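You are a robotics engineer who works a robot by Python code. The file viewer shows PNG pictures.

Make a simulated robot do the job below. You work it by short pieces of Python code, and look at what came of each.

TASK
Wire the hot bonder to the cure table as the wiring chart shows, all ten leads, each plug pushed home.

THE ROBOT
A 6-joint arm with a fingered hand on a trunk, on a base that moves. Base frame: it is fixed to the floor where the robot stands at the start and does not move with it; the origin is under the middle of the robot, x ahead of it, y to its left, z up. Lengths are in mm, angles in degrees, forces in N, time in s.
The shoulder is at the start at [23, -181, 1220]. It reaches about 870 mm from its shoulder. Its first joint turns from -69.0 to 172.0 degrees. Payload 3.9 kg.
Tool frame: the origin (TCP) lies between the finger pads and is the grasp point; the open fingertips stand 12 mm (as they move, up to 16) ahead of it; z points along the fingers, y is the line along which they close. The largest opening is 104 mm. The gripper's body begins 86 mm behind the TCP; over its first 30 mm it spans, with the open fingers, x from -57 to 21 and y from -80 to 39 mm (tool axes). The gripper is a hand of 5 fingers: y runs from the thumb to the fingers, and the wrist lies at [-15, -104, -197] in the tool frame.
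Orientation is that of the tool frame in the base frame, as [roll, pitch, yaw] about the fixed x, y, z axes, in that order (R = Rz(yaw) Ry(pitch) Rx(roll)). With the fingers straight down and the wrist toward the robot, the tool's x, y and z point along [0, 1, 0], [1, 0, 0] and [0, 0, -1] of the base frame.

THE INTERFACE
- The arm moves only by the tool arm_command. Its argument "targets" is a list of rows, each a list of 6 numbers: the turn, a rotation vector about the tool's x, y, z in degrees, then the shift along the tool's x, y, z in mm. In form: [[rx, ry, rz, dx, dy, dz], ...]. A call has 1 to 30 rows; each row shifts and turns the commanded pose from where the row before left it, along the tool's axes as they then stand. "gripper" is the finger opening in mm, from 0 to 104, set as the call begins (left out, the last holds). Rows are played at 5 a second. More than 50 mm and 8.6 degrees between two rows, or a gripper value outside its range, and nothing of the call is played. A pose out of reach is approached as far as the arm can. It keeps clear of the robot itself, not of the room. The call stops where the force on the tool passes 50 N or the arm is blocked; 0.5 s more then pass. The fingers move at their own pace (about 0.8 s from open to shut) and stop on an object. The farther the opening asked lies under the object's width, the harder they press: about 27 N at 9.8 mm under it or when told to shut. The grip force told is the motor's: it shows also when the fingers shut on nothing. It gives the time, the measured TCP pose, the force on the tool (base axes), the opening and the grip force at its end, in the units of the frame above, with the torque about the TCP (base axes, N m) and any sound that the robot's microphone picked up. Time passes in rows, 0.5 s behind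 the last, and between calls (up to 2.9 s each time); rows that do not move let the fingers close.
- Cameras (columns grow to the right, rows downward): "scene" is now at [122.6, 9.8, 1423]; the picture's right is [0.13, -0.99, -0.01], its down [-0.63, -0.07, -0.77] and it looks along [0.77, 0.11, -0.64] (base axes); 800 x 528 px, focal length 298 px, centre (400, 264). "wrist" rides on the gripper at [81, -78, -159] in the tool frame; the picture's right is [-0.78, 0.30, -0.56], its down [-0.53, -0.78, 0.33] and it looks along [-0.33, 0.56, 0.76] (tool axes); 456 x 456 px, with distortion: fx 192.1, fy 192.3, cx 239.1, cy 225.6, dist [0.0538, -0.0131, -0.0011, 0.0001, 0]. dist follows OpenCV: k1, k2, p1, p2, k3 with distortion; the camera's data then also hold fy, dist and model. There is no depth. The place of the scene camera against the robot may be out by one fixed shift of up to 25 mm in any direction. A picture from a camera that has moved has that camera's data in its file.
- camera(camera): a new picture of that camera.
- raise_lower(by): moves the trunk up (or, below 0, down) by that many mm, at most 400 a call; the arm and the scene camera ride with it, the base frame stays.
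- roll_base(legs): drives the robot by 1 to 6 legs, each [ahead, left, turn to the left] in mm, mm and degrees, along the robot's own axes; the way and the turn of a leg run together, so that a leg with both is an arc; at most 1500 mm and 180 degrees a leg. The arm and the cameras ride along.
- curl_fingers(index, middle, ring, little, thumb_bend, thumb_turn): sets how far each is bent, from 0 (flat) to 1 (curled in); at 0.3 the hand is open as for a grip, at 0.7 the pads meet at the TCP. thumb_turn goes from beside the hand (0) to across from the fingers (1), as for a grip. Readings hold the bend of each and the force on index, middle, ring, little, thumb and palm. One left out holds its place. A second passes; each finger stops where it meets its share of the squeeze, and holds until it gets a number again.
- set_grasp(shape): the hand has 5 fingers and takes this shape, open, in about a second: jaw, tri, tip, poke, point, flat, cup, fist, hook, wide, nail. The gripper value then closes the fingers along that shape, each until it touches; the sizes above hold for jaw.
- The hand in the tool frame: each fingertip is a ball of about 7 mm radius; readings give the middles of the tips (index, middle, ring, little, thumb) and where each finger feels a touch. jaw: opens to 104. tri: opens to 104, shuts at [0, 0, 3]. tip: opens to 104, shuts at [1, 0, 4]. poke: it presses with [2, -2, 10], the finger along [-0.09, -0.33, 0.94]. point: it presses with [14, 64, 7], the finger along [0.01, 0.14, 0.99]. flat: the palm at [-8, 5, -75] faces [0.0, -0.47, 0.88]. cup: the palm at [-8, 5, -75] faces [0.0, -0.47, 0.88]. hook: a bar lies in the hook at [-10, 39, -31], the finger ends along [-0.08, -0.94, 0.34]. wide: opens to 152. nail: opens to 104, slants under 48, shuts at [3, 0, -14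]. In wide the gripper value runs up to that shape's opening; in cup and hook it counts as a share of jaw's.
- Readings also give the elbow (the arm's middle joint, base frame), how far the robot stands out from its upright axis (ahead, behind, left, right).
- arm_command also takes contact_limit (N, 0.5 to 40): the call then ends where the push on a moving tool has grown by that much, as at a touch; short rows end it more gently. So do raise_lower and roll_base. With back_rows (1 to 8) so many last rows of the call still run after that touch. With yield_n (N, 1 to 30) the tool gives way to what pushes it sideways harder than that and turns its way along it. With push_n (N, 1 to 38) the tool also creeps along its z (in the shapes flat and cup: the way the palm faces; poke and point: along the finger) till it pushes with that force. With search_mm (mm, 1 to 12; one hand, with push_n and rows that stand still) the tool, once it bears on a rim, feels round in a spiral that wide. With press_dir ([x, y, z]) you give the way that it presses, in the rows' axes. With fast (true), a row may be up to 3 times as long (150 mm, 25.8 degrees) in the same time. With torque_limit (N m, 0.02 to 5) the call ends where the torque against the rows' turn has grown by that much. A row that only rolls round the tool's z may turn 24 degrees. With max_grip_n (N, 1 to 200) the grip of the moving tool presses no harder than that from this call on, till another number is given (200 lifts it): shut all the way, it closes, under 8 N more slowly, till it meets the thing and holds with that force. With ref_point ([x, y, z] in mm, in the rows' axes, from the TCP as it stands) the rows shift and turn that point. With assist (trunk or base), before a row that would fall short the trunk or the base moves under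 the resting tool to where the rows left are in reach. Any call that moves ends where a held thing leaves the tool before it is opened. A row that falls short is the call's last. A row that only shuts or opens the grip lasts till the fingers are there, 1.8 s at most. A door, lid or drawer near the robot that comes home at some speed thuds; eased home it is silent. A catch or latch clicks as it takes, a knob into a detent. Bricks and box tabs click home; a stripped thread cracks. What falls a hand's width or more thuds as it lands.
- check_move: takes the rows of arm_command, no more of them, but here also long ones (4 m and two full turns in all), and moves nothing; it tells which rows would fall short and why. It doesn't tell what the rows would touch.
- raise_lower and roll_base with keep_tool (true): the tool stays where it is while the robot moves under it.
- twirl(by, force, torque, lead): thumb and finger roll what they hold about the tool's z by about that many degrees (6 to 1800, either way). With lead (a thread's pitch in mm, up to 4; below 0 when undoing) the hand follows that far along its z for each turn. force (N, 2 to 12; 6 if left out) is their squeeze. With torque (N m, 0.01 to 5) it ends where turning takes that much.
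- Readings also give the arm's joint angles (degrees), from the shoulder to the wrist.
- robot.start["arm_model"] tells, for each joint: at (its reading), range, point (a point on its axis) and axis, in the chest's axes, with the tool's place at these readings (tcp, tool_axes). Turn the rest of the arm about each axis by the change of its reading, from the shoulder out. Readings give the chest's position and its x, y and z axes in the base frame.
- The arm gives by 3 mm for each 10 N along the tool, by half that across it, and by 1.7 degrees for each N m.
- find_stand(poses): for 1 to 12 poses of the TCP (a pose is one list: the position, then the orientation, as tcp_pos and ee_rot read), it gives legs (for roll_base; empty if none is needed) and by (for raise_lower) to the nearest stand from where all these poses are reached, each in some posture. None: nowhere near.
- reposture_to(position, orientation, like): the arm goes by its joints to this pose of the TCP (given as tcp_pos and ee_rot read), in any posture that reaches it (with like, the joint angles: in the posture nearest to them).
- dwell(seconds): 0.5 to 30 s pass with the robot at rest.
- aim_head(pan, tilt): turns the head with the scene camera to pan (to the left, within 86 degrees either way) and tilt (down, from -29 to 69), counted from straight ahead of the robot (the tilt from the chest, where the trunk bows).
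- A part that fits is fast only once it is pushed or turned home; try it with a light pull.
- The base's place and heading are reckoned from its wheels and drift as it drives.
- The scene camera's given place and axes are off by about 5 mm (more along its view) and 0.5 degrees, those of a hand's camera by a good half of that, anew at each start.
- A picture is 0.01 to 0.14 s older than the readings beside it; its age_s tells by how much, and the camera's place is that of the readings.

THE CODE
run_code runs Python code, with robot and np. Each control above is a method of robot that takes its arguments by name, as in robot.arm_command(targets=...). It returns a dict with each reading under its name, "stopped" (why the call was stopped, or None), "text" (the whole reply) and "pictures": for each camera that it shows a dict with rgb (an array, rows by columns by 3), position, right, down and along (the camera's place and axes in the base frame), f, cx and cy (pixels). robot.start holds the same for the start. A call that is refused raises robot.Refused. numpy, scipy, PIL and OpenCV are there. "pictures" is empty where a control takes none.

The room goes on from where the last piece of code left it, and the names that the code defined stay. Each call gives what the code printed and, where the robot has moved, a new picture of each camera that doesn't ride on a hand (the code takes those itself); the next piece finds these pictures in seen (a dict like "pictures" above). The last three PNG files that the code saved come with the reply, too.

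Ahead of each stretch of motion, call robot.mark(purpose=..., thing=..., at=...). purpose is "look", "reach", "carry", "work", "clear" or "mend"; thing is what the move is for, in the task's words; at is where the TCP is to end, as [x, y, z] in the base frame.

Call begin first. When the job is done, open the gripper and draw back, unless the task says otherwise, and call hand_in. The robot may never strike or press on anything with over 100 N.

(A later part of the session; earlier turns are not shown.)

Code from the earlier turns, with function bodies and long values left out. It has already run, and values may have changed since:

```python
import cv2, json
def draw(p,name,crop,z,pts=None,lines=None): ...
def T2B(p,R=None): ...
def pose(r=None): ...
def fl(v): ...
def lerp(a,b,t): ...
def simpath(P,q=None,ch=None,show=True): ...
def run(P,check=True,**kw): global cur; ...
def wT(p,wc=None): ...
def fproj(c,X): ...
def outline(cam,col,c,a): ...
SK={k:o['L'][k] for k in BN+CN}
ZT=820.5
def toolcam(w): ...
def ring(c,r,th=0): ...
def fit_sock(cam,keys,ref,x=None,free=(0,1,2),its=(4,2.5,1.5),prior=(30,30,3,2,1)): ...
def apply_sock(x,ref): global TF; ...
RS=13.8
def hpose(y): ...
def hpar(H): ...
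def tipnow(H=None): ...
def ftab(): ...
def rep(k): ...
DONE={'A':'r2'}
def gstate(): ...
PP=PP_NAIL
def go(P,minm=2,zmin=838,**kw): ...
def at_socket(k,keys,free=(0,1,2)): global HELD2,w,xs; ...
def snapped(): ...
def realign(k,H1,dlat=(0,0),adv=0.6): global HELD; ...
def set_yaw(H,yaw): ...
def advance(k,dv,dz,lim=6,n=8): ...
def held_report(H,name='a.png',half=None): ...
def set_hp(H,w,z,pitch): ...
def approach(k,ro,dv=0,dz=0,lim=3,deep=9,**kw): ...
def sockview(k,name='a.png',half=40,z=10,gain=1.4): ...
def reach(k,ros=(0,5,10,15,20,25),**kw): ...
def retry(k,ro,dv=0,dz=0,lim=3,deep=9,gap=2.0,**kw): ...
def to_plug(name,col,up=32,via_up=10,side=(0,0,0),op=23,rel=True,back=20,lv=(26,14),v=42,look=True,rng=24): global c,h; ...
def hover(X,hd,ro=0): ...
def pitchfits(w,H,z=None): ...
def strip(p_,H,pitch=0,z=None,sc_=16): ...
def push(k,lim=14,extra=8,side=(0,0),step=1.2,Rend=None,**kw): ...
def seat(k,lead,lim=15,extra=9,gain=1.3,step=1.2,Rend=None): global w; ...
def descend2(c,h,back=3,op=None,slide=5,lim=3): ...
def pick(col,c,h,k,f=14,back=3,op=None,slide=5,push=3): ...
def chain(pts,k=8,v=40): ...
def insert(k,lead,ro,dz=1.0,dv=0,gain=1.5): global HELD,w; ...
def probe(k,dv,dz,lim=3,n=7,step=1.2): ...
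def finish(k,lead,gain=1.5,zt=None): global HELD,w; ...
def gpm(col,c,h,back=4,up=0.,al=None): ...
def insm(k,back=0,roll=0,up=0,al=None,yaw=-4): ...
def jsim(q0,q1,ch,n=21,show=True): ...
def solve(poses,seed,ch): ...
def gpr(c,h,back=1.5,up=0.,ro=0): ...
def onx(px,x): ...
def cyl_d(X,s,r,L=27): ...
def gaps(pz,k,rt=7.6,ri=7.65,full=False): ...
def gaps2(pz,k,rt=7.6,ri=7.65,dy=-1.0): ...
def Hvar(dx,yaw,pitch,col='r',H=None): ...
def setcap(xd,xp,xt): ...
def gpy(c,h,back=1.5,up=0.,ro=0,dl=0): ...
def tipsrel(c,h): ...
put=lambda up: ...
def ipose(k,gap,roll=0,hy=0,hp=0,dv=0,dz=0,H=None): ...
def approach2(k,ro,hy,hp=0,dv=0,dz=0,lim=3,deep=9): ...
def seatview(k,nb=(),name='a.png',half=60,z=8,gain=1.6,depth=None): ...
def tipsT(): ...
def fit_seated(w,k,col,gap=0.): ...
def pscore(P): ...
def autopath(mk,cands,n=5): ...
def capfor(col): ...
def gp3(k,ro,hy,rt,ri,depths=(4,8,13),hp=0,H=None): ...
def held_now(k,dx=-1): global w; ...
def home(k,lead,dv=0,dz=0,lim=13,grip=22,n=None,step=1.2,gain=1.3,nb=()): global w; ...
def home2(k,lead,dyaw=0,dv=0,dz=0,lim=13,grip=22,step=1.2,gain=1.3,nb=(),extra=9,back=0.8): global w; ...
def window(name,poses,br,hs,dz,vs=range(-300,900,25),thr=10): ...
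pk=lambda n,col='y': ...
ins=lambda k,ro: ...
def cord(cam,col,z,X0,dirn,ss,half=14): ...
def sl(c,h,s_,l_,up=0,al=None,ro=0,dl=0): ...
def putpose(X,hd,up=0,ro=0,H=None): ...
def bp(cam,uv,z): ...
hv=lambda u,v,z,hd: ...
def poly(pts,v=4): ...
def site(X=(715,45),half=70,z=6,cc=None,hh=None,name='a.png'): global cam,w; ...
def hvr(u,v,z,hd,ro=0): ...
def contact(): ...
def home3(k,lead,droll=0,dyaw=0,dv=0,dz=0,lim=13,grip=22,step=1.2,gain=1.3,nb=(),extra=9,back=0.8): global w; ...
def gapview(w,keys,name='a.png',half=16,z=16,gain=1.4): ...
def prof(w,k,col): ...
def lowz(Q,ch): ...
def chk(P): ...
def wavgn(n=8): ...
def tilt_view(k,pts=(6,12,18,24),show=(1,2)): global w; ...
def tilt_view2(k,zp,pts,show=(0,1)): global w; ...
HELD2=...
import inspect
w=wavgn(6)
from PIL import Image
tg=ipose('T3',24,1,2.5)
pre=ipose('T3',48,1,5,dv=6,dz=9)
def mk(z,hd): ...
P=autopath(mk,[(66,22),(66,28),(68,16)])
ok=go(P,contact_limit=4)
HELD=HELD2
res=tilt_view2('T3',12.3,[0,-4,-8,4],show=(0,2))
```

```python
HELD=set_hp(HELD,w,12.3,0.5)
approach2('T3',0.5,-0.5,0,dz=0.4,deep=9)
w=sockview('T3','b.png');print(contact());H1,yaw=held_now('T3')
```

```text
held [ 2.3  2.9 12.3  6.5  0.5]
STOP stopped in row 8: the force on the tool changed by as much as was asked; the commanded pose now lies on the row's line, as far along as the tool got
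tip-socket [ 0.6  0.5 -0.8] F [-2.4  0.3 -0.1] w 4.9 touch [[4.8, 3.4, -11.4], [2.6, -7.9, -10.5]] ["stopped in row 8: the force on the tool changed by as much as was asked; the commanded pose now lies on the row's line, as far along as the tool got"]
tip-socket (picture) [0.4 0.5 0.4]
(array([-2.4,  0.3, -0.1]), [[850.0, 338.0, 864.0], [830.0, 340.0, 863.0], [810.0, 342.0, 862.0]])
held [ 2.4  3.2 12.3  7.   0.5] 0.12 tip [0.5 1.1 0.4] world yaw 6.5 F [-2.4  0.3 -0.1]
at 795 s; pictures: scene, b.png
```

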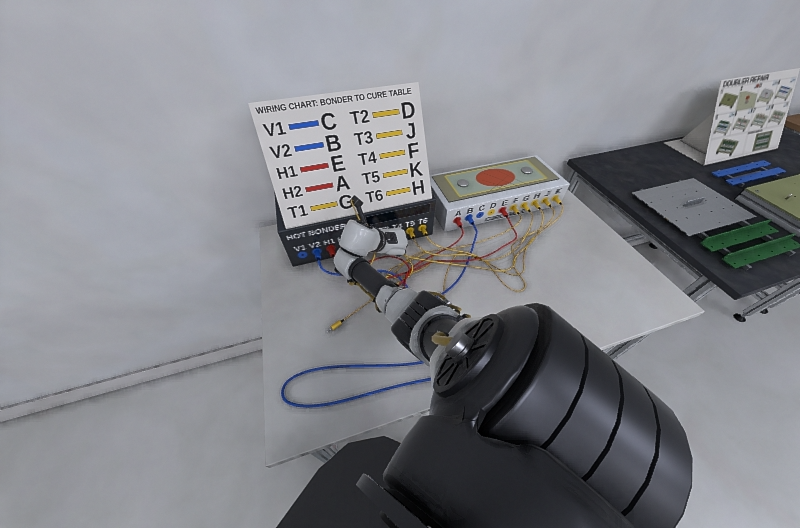

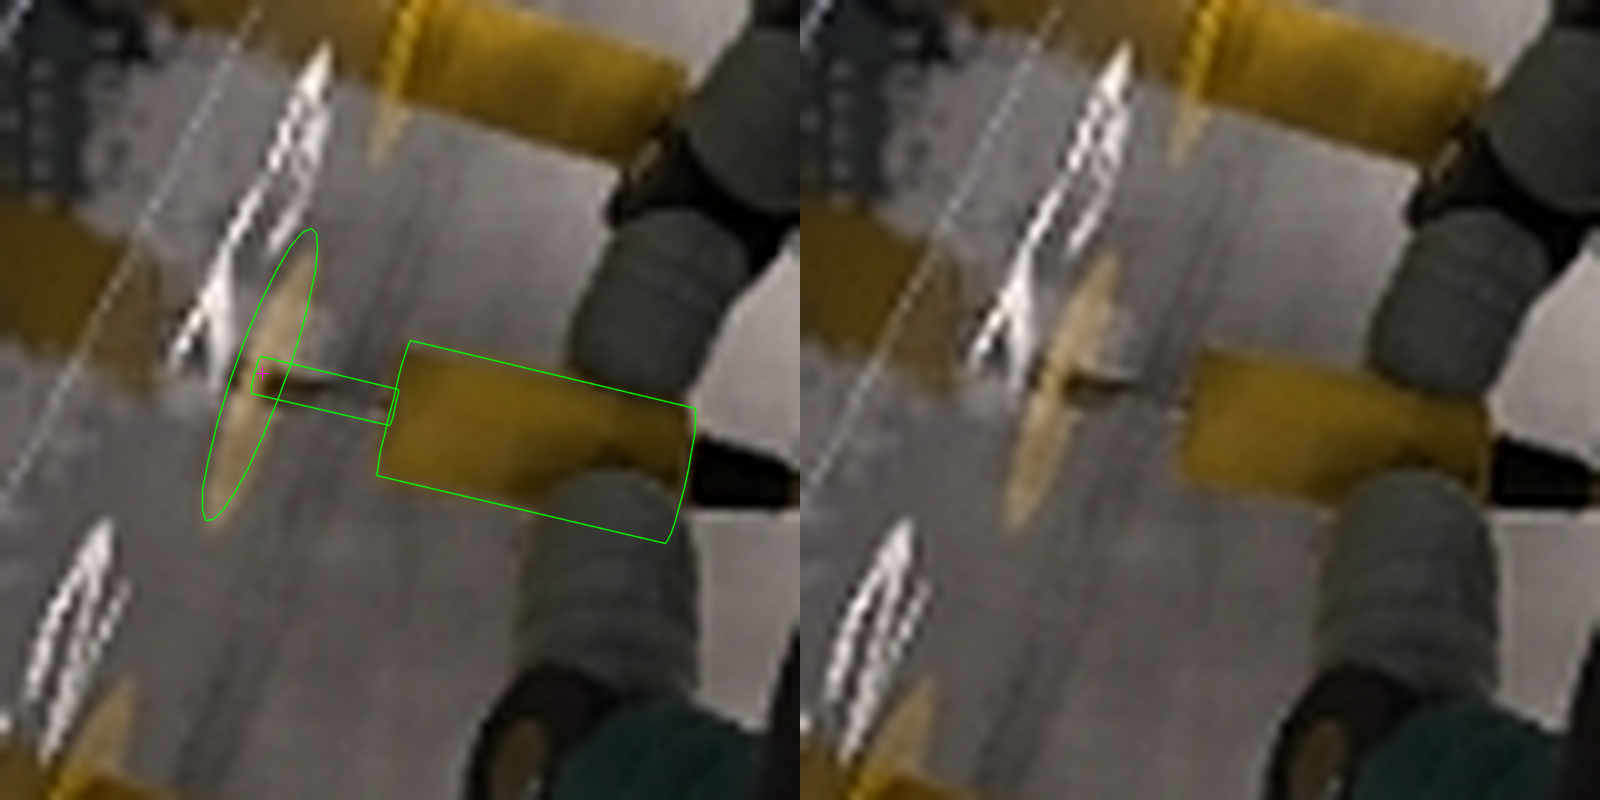

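```python
w=wavgn(10);cam=wT(w)
xs,n,e=fit_sock(cam,['T3','T1'],'T3',its=(4,2.5,1.5));print(xs.round(2),n,e)
xs1,n,e=fit_sock(cam,['T1'],'T3',free=(0,1),its=(4,2.5,1.5));print(xs1.round(2),n,e)
xs2,n,e=fit_sock(cam,['T3'],'T3',free=(0,1),its=(4,2.5,1.5));print(xs2.round(2),n,e)
print('cam',(cam['position']-SK['T3']).round(1))
H=set_hp(HELD,w,12.3,0.5);print((tipnow(H)-SK['T3']).round(1))
m=fproj(cam,SK['T3'][None])[0];print(m,fproj(cam,np.array([SK['T3']+[0,1,0],SK['T3']+[0,0,1],SK['T3']+[-1,0,0]]))-m)
m=m.astype(int);crop=(m[0]-18,m[1]-22,m[0]+30,m[1]+22)
img=cv2.resize(np.clip(w['rgb'][crop[1]:crop[3],crop[0]:crop[2]]*1.6,0,255).astype(np.uint8),None,fx=18,fy=18,interpolation=cv2.INTER_LANCZOS4)
V=fproj(cam,ring(SK['T3']+[xs[0],xs[1],0],RS,xs[2]))
A=draw(w,None,crop,18,fproj(cam,(SK['T3']+[xs[0],xs[1],0])[None]),outline(toolcam(w),'y',H['c'],H['a'])+[np.r_[V,V[:1]]])
Image.fromarray(np.hstack([A,img])).save('a.png')
```

```text
[-0.64  1.45  0.17  0.    0.  ] {'T3': 57, 'T1': 109} 0.10735932530104719
[-0.89  1.45  0.    0.    0.  ] {'T1': 109} 0.094384044638673
[-0.63  1.37  0.    0.    0.  ] {'T3': 58} 0.11426933875097234
cam [-30.4  71.5 163.8]
held [ 2.4  3.2 12.3  7.1  0.5]
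[0.5 1.1 0.4]
[208.69 251.76] [[-0.41  0.93]
 [-0.01 -0.47]
 [ 1.02  0.34]]
at 795 s; pictures: a.png
```

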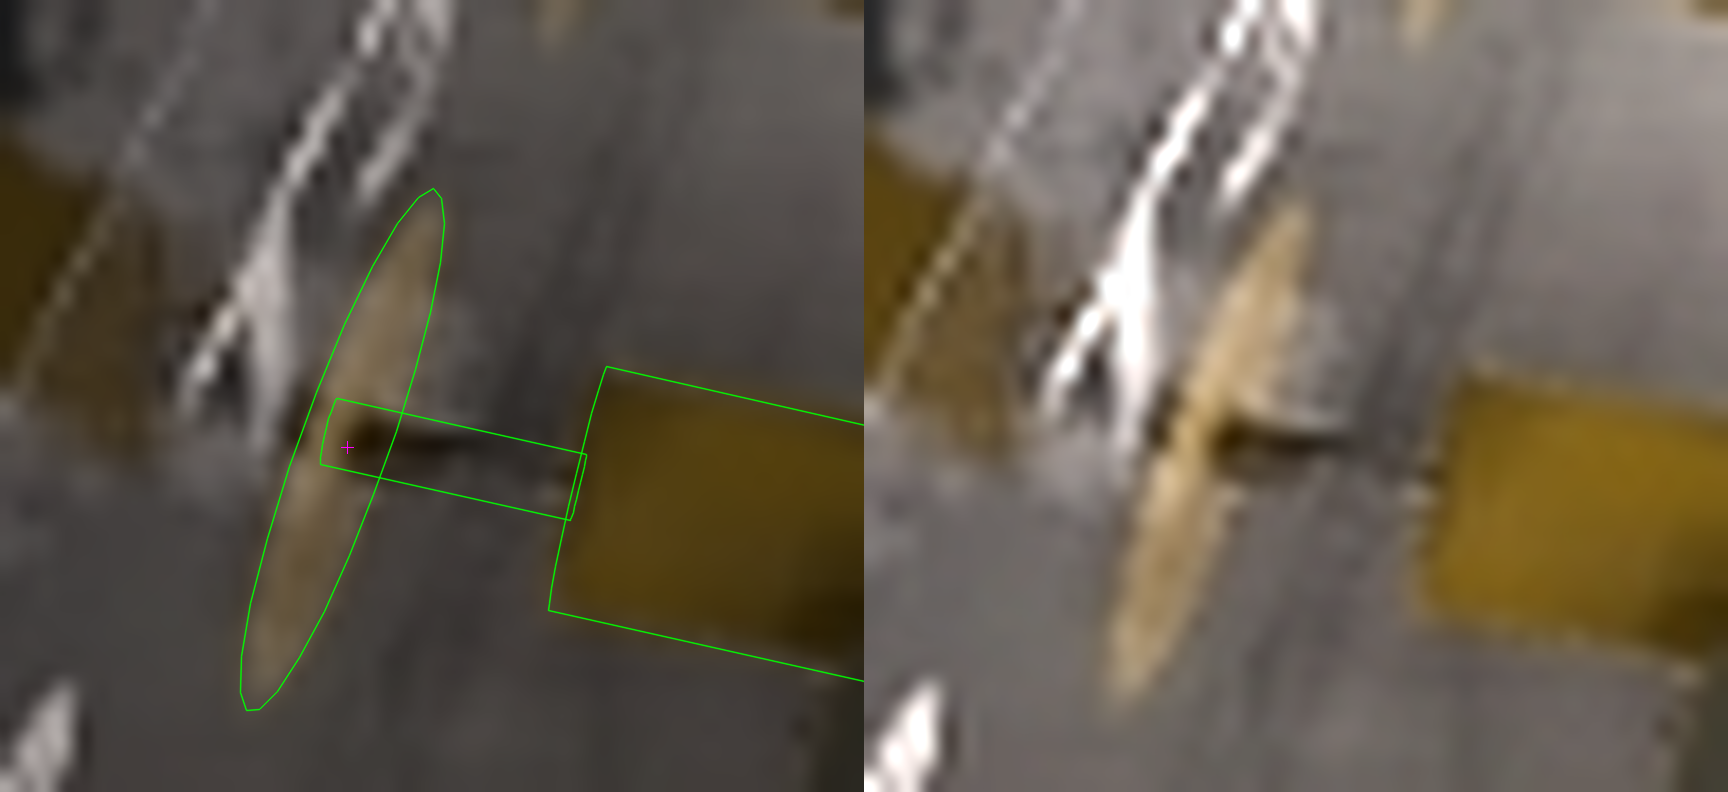

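```python
apply_sock(xs,'T3');HELD=set_hp(H,w,12.3+0.35,3)
print((tipnow()-SK['T3']).round(1))
a=pose()
P=[(a[0]+[-2.2,0,0],a[1]),(a[0]+[-2.6,-0.1,-1.5],a[1])]+[(a[0]+[-2.6+1.3*i,-0.1,-1.5],a[1]) for i in range(1,10)]
run(P,contact_limit=3);rep('T3');w=sockview('T3','b.png');print(contact());H1,yaw=held_now('T3')
```

```text
held [ 2.5  3.4 12.6  8.4  3. ]
[1.1 0.4 1.9]
STOP stopped in row 4: the force on the tool changed by as much as was asked; the commanded pose now lies on the row's line, as far along as the tool got
tip-socket [-1.   0.5  0.9] F [-0.1  0.5  1.8] w 4.7 touch [[2.6, 4.6, -11.2], [1.6, -7.9, -12.5]] ["stopped in row 4: the force on the tool changed by as much as was asked; the commanded pose now lies on the row's line, as far along as the tool got"]
tip-socket (picture) [ 0.1 -0.1  0.5]
(array([-0.1,  0.5,  1.8]), [[843.0, 297.0, 839.0], [842.0, 302.0, 858.0], [841.0, 308.0, 877.0]])
held [ 2.4  3.5 12.7  6.3  3. ] 0.13 tip [ 0.1 -0.9  0.5] world yaw 5.6 F [-0.1  0.5  1.8]
at 797 s; pictures: scene, b.png
```

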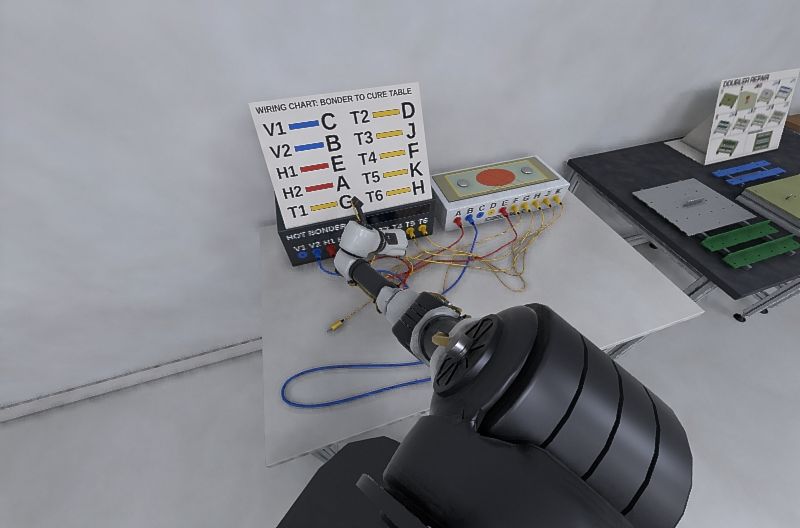

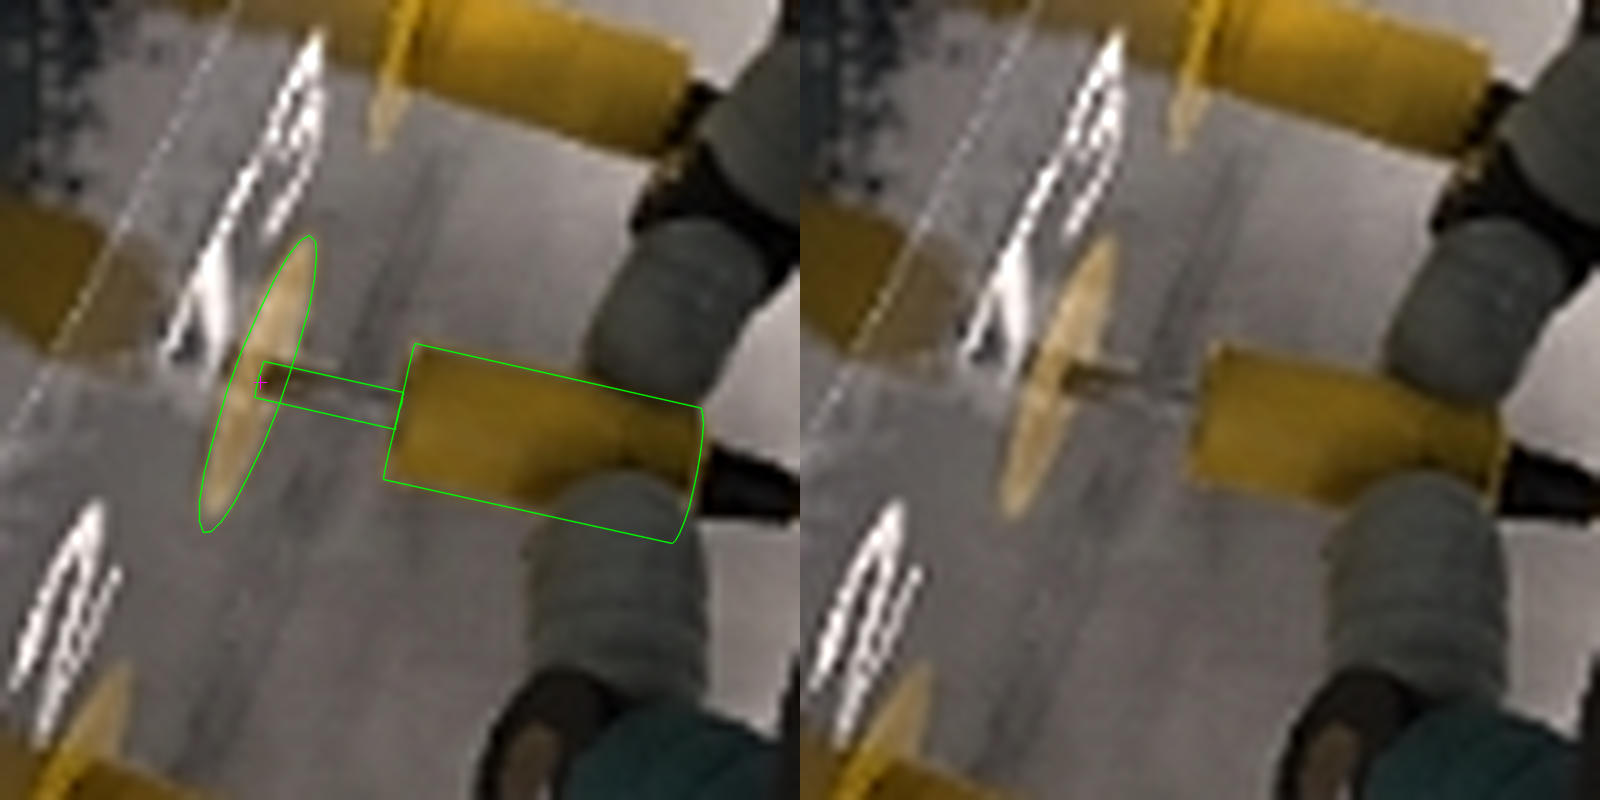

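```python
HH=set_hp(HELD,w,12.65,3);y=hpar(HH);y[3]=7.5;HH['c'],HH['a']=hpose(y)
for ro,hy,hp in [(0.5,-0.5,0),(0,-3,0),(-1,-3,0),(-2,-2,0),(-2,-3,0),(-1,-4,0),(-1,-3,2),(0,-3,2),(-2,-3,2),(-1,-5,2)]:
    print(ro,hy,hp,gp3('T3',ro,hy,6.3,6.3,depths=(0,4,8,13),hp=hp,H=HH))
```

```text
held [ 2.4  3.4 12.7  6.3  3. ]
0.5 -0.5 0 [(5.9, 4.1), (2.9, 1.8), (0.7, 0.5), (-0.3, 0.2)]
0 -3 0 [(3.9, 6.0), (0.8, 3.8), (-1.3, 2.2), (-2.1, 1.7)]
-1 -3 0 [(3.7, 6.3), (0.7, 4.1), (-1.6, 2.7), (-2.3, 2.2)]
-2 -2 0 [(4.4, 5.9), (1.3, 3.8), (-1.0, 2.5), (-1.9, 2.2)]
-2 -3 0 [(3.6, 6.6), (0.5, 4.5), (-1.8, 3.1), (-2.5, 2.7)]
-1 -4 0 [(2.9, 7.0), (-0.1, 4.8), (-2.4, 3.3), (-3.0, 2.7)]
-1 -3 2 [(3.8, 6.6), (0.9, 4.6), (-1.2, 3.4), (-1.8, 3.1)]
0 -3 2 [(4.0, 6.3), (1.1, 4.3), (-0.9, 2.9), (-1.5, 2.6)]
-2 -3 2 [(3.6, 6.9), (0.7, 5.0), (-1.5, 3.8), (-2.1, 3.6)]
-1 -5 2 [(2.3, 8.1), (-0.7, 6.0), (-2.7, 4.6), (-3.1, 4.1)]
at 797 s; pictures: none, as the robot has not moved
```

```python
HELD=HH
t=lambda g: ipose('T3',g,-1,-3,3.5,dv=0,dz=0.4)
a=pose();P=[lerp(a,t(2.2),0.55),t(2.2)]+[t(g) for g in np.arange(1.0,-9.1,-1.25)]
print((t(0)[0]-a[0]).round(1));Q,inf=simpath(P)
run(P,contact_limit=3.5);rep('T3');w=sockview('T3','b.png');print(contact());H1,yaw=held_now('T3')
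```

```text
[-1.2  1.2  2.1]
{'n': 11, 'err': np.float64(0.0), 'margin': [91.0, 48.0, 38.0, 140.0, 40.0, 39.0], 'clear': 17, 'sigma': 54, 'step': 4, 'zmin': 852, 'qend': [30.0, 25.0, 40.0, -24.0, -73.0, 133.0]}
STOP stopped in row 7: the force on the tool changed by as much as was asked; the commanded pose now lies on the row's line, as far along as the tool got
tip-socket [-1.2 -1.4 -0.7] F [-1.2 -0.4  0.5] w 4.1 touch [[2.3, 3.4, -11.8], [2.2, -7.6, -11.0]] ["stopped in row 7: the force on the tool changed by as much as was asked; the commanded pose now lies on the row's line, as far along as the tool got"]
tip-socket (picture) [-0.8 -1.4  0.2]
(array([-1.2, -0.4,  0.5]), [[833.0, 348.0, 832.0], [815.0, 342.0, 840.0], [798.0, 336.0, 847.0]])
held [ 1.8  3.8 12.7  7.1  3. ] 0.15 tip [-1.4 -1.2  0.2] world yaw 4.0 F [-1.2 -0.4  0.5]
at 799 s; pictures: scene, b.png
```

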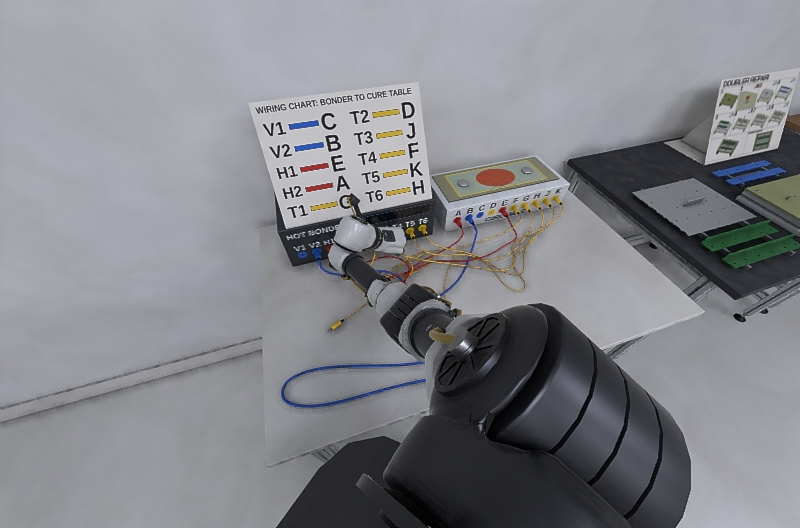

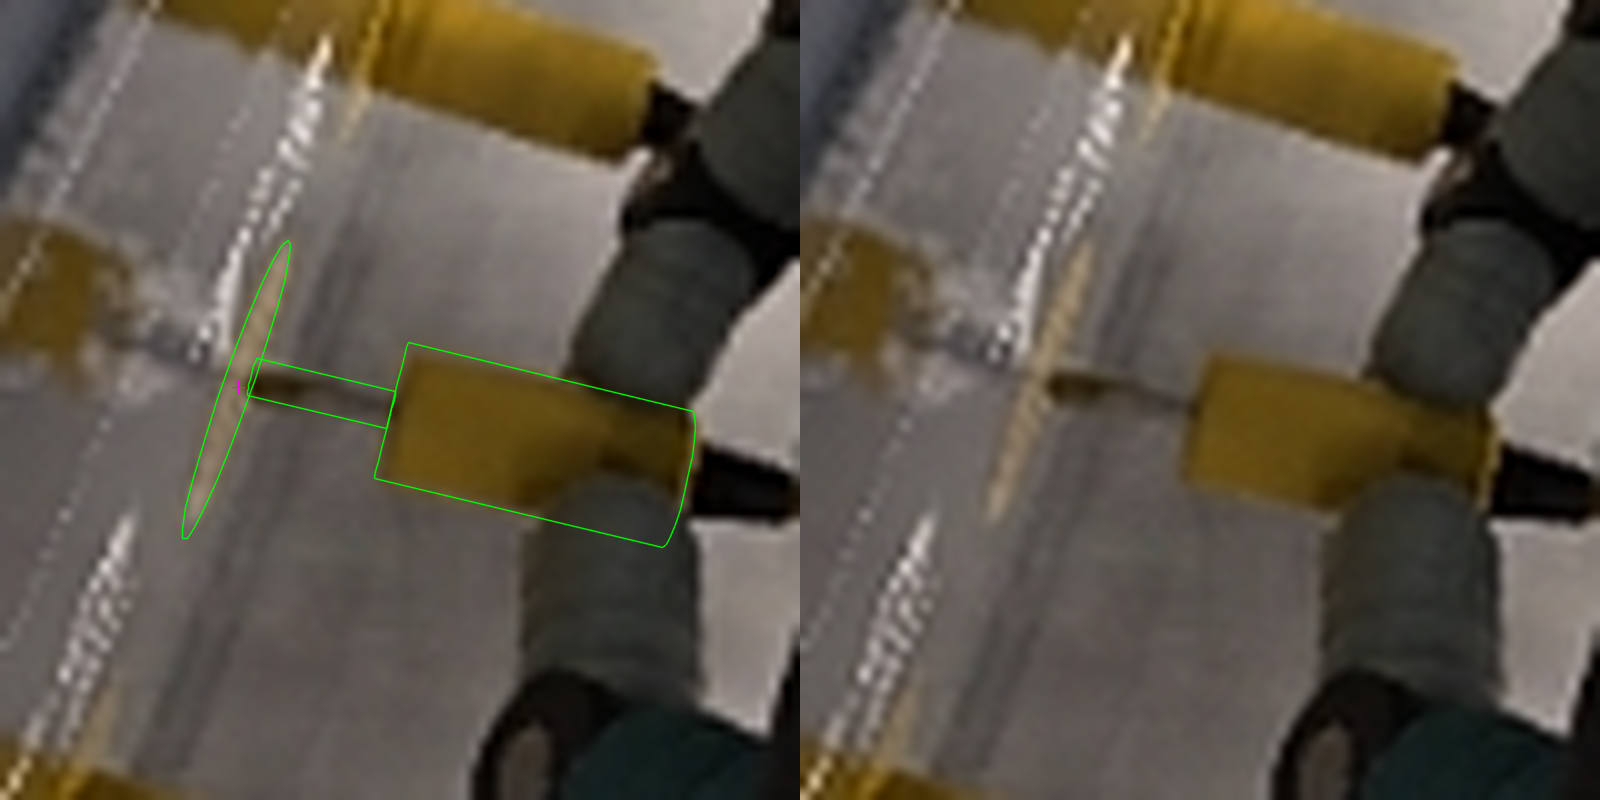

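```python
w=wavgn(12);cam=wT(w)
for fr in [(0,1,2),(0,1,2,3),(0,1,2,3,4)]:
    xs,n,e=fit_sock(cam,['T3','T1'],'T3',free=fr,its=(4,2.5,1.5),prior=(30,30,3,10,1));print(xs.round(2),n,round(e,3))
print('cam',(cam['position']-SK['T3']).round(1));gstate()
for k in ['T2','T4','T5','T6']: print(k,fit_seated(w,k,'y'))
Image.fromarray(np.clip(w['rgb']*1.3,0,255).astype(np.uint8)).resize((1368,1368),Image.LANCZOS).save('a.png')
m=fproj(toolcam(w),HELD['c'][None]+5*HELD['a'])[0].astype(int);crop=(m[0]-32,m[1]-24,m[0]+32,m[1]+24)
Image.fromarray(cv2.resize(np.clip(w['rgb'][crop[1]:crop[3],crop[0]:crop[2]]*1.7,0,255).astype(np.uint8),None,fx=18,fy=18,interpolation=cv2.INTER_LANCZOS4)).save('b.png')
```

```text
[ 0.24 -0.55  0.06  0.    0.  ] {'T3': 51, 'T1': 109} 0.168
[-0.23 -0.57  0.1   4.97  0.  ] {'T3': 51, 'T1': 108} 0.123
[ 0.14 -0.88 -0.05 -1.07  1.34] {'T3': 52, 'T1': 108} 0.144
cam [-16.6  73.9 161.9]
t 798.5 z 853.0 w 4.1 grip 13.5 [12.4, 0.0, 0.0, 0.0, 11.4, 0.1] tips [3.8, 7.8, -12.6] [0.5, -13.5, -14.8] touch [[2.3, 3.4, -11.8], None, None, None, [2.2, -7.6, -11.0]] F [-1.2 -0.4  0.5] stopped in row 7: the force on the tool changed by as much as was asked; the commanded pose now lies on the row's line, as far along as the tool got
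T2 centre [-14.6  -0.4   0.1] yaw,pitch [-0.7  0. ] 0.06
T2 (array([842.51, 373.67, 864.88]), array([ 1.  , -0.01,  0.  ]))
T4 centre [-14.9  -1.1   0.1] yaw,pitch [ 0.6 -0. ] 0.04
T4 (array([842.21, 289.  , 864.91]), array([ 1.  ,  0.01, -0.  ]))
T5 centre [-15.9  -1.    0.2] yaw,pitch [ 0.4 -0. ] 0.14
T5 (array([841.22, 247.07, 864.98]), array([ 1.  ,  0.01, -0.  ]))
T6 centre [-15.5  -1.1   0.2] yaw,pitch [-0.1  0. ] 0.12
T6 (array([841.55, 205.01, 864.96]), array([ 1., -0.,  0.]))
at 799 s; pictures: a.png, b.png
```

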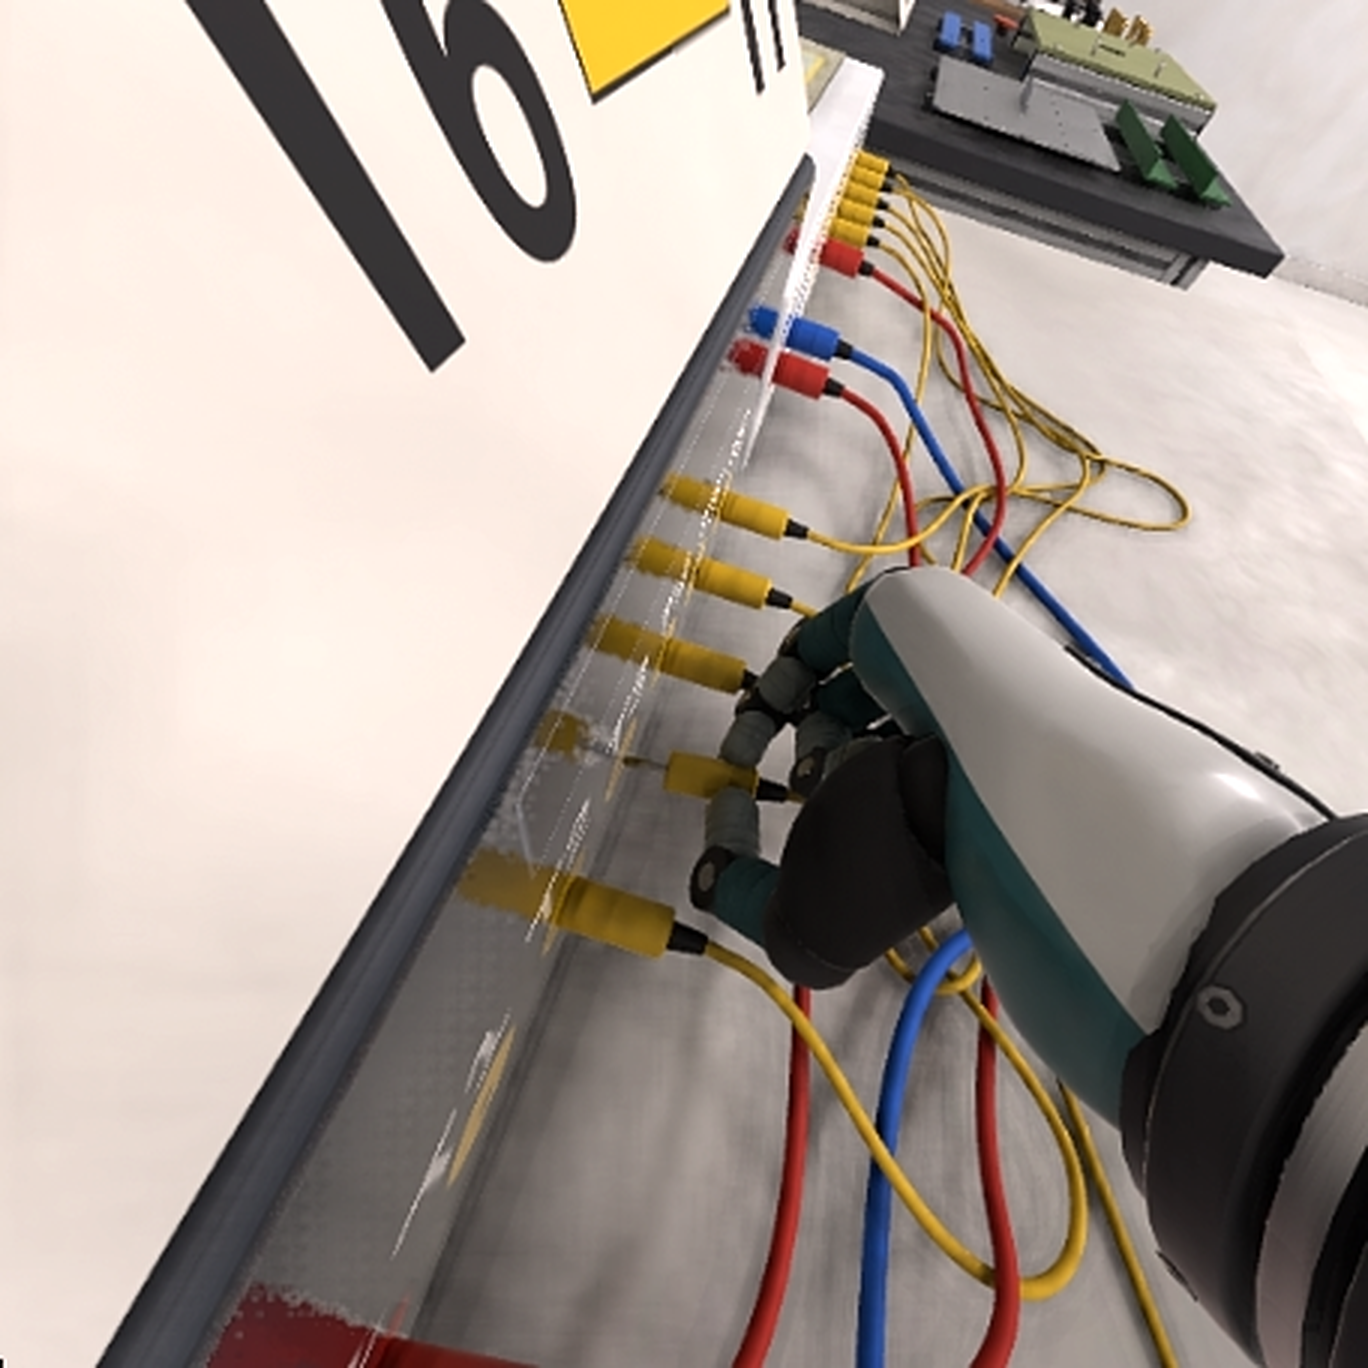

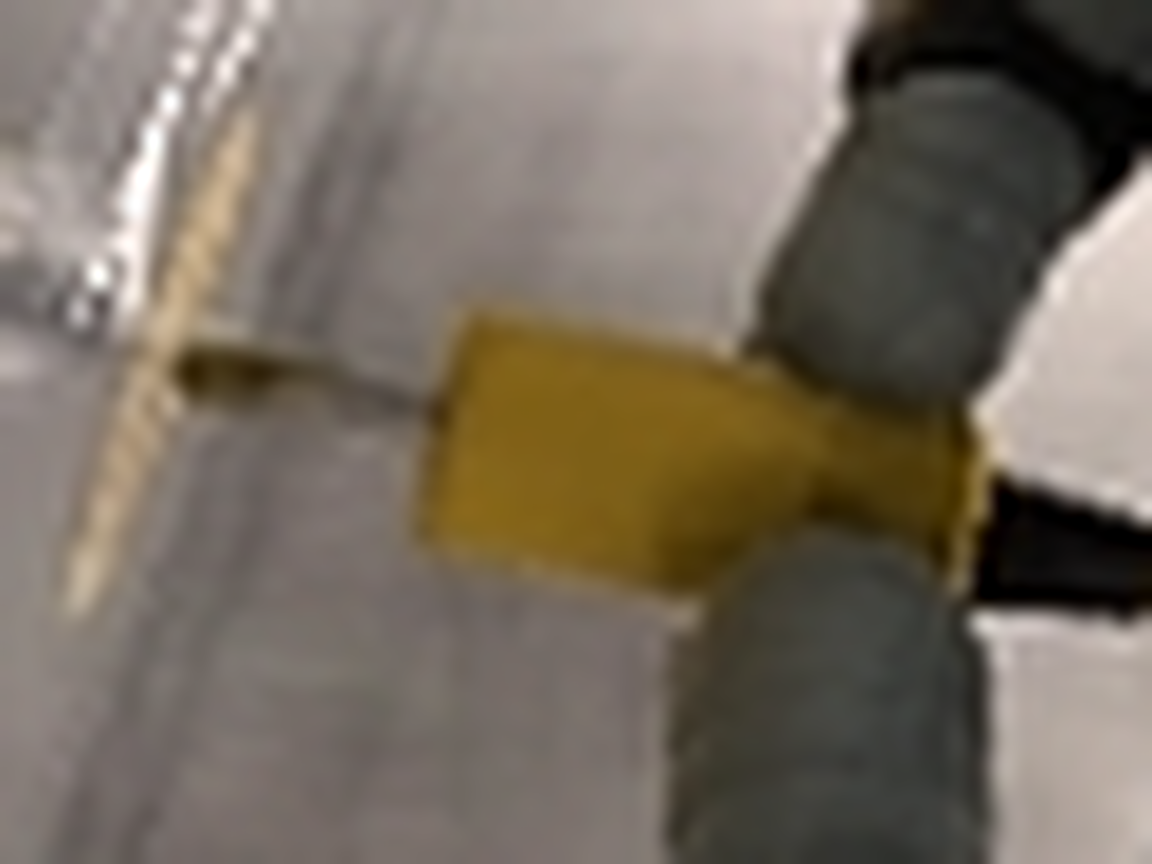

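```python
HELD=set_hp(H1,w,10.6,3);print((tipnow()-SK['T3']).round(1))
a=pose();d=np.array([0,1.0,1.8])
P=[(a[0]+[-1.5,0,0]+0.3*d,a[1]),(a[0]+[-1.5,0,0]+d,a[1])]+[(a[0]+[-1.5+1.25*i,0,0]+d,a[1]) for i in range(1,11)]
run(P,contact_limit=4);rep('T3');w=sockview('T3','b.png');print(contact());H1,yaw=held_now('T3');gstate()
```

```text
held [ 2.1  2.8 10.6  7.3  3. ]
[-1.3 -2.1 -1.8]
STOP stopped in row 9: the force on the tool changed by as much as was asked; the commanded pose now lies on the row's line, as far along as the tool got
tip-socket [ 5.   1.6 -0.4] F [0. 1. 0.] w 3.7 touch [[0.4, 4.0, -9.4], [1.5, -8.1, -10.0]] ["stopped in row 9: the force on the tool changed by as much as was asked; the commanded pose now lies on the row's line, as far along as the tool got"]
tip-socket (picture) [ 3.7  0.2 -0.8]
(array([0., 1., 0.]), [[899.0, 305.0, 875.0], [900.0, 325.0, 875.0], [901.0, 345.0, 875.0]])
held [ 1.2  2.3 10.6  4.1  3. ] 0.14 tip [ 2.9 -1.8 -0.7] world yaw 1.1 F [0. 1. 0.]
t 801.0 z 854.2 w 3.7 grip 19.5 [18.0, 0.0, 0.1, 0.1, 18.0, 0.0] tips [3.8, 7.8, -12.6] [0.4, -12.1, -15.5] touch [[0.4, 4.0, -9.4], None, None, None, [1.5, -8.1, -10.0]] F [0. 1. 0.] stopped in row 9: the force on the tool changed by as much as was asked; the commanded pose now lies on the row's line, as far along as the tool got
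at 801 s; pictures: scene, b.png
```

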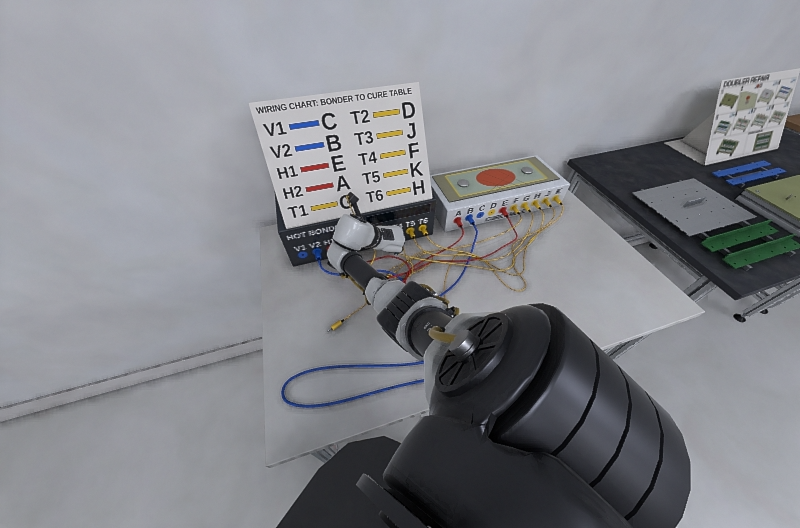

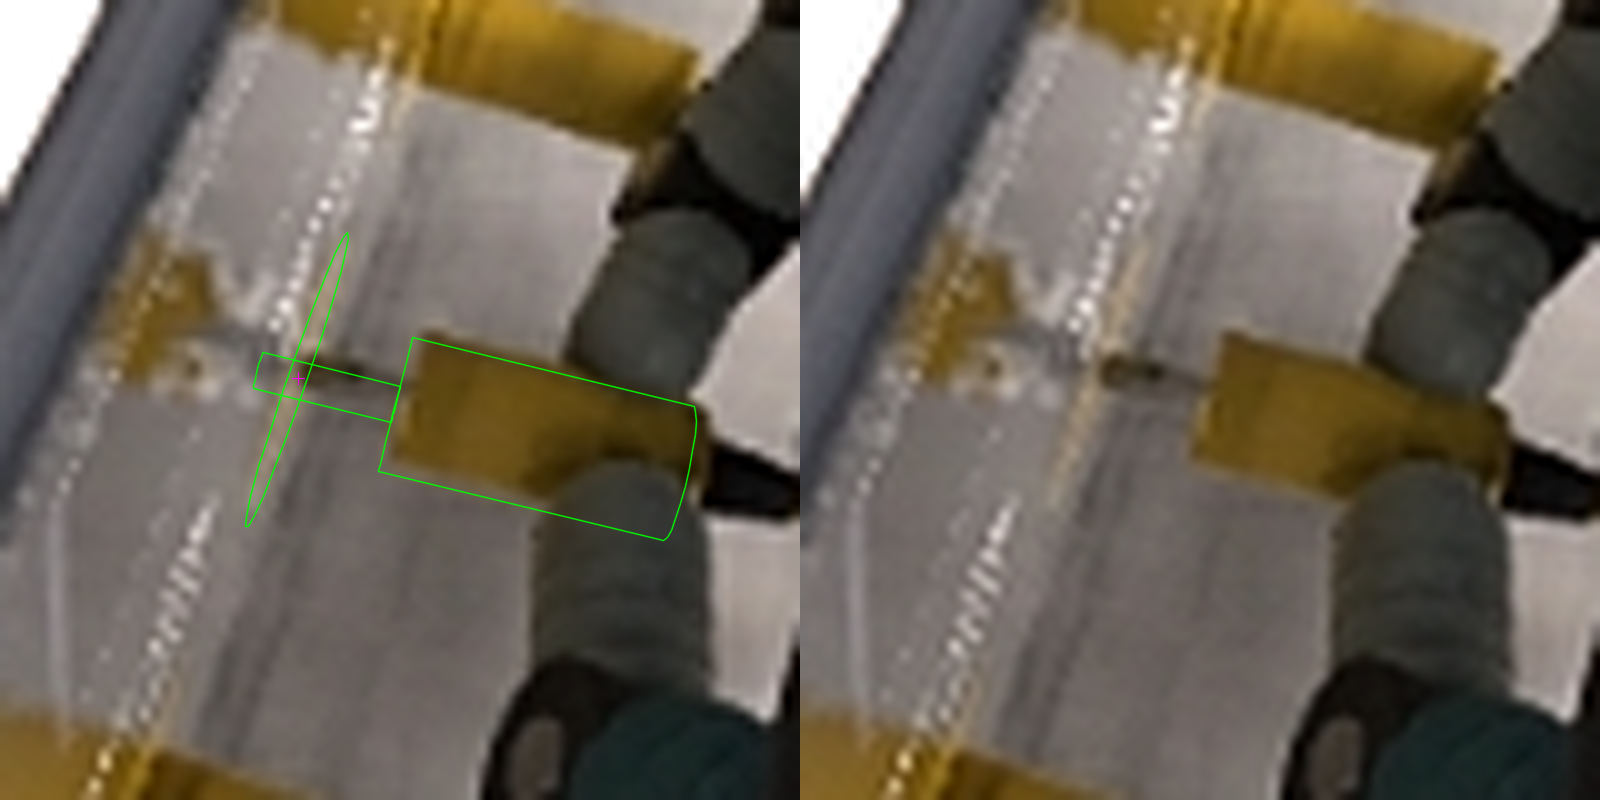

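```python
HELD=H1
sn=home3('T3','yd',dv=0.7,dz=0,lim=11,grip=20,back=0,nb=[('T2','y'),('T4','y')]);gstate();print(sn,DONE)
```

```text
STOP stopped in row 13: the force on the tool changed by as much as was asked; the commanded pose now lies on the row's line, as far along as the tool got
tip-socket [ 7.9 -0.5 -0.6] F [-3.7  1.7 -0.2] w 3.8 touch [[1.8, 3.7, -9.2], [2.2, -6.9, -9.1]] ["stopped in row 13: the force on the tool changed by as much as was asked; the commanded pose now lies on the row's line, as far along as the tool got"]
contact (array([-3.7,  1.7, -0.2]), [[863.0, 339.0, 861.0], [844.0, 347.0, 860.0], [826.0, 355.0, 859.0]])
t 804.3 z 853.6 w 3.8 grip 20.1 [18.3, 0.0, 0.0, 0.0, 21.4, 0.0] tips [3.8, 7.8, -12.6] [0.4, -12.1, -15.5] touch [[1.8, 3.7, -9.2], None, None, None, [2.2, -6.9, -9.1]] F [-3.7  1.7 -0.2] stopped in row 13: the force on the tool changed by as much as was asked; the commanded pose now lies on the row's line, as far along as the tool got
False {'A': 'r2', 'H2': 'r2', 'T5': 'ye', 'T6': 'yf', 'K': 'ye', 'H': 'yf', 'B': 'bR', 'V2': 'bR', 'T2': 'ya', 'H1': 'r1', 'E': 'r1', 'G': 'yc', 'T4': 'yb', 'F': 'yb', 'J': 'yd'}
at 804 s; pictures: scene, a.png
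```

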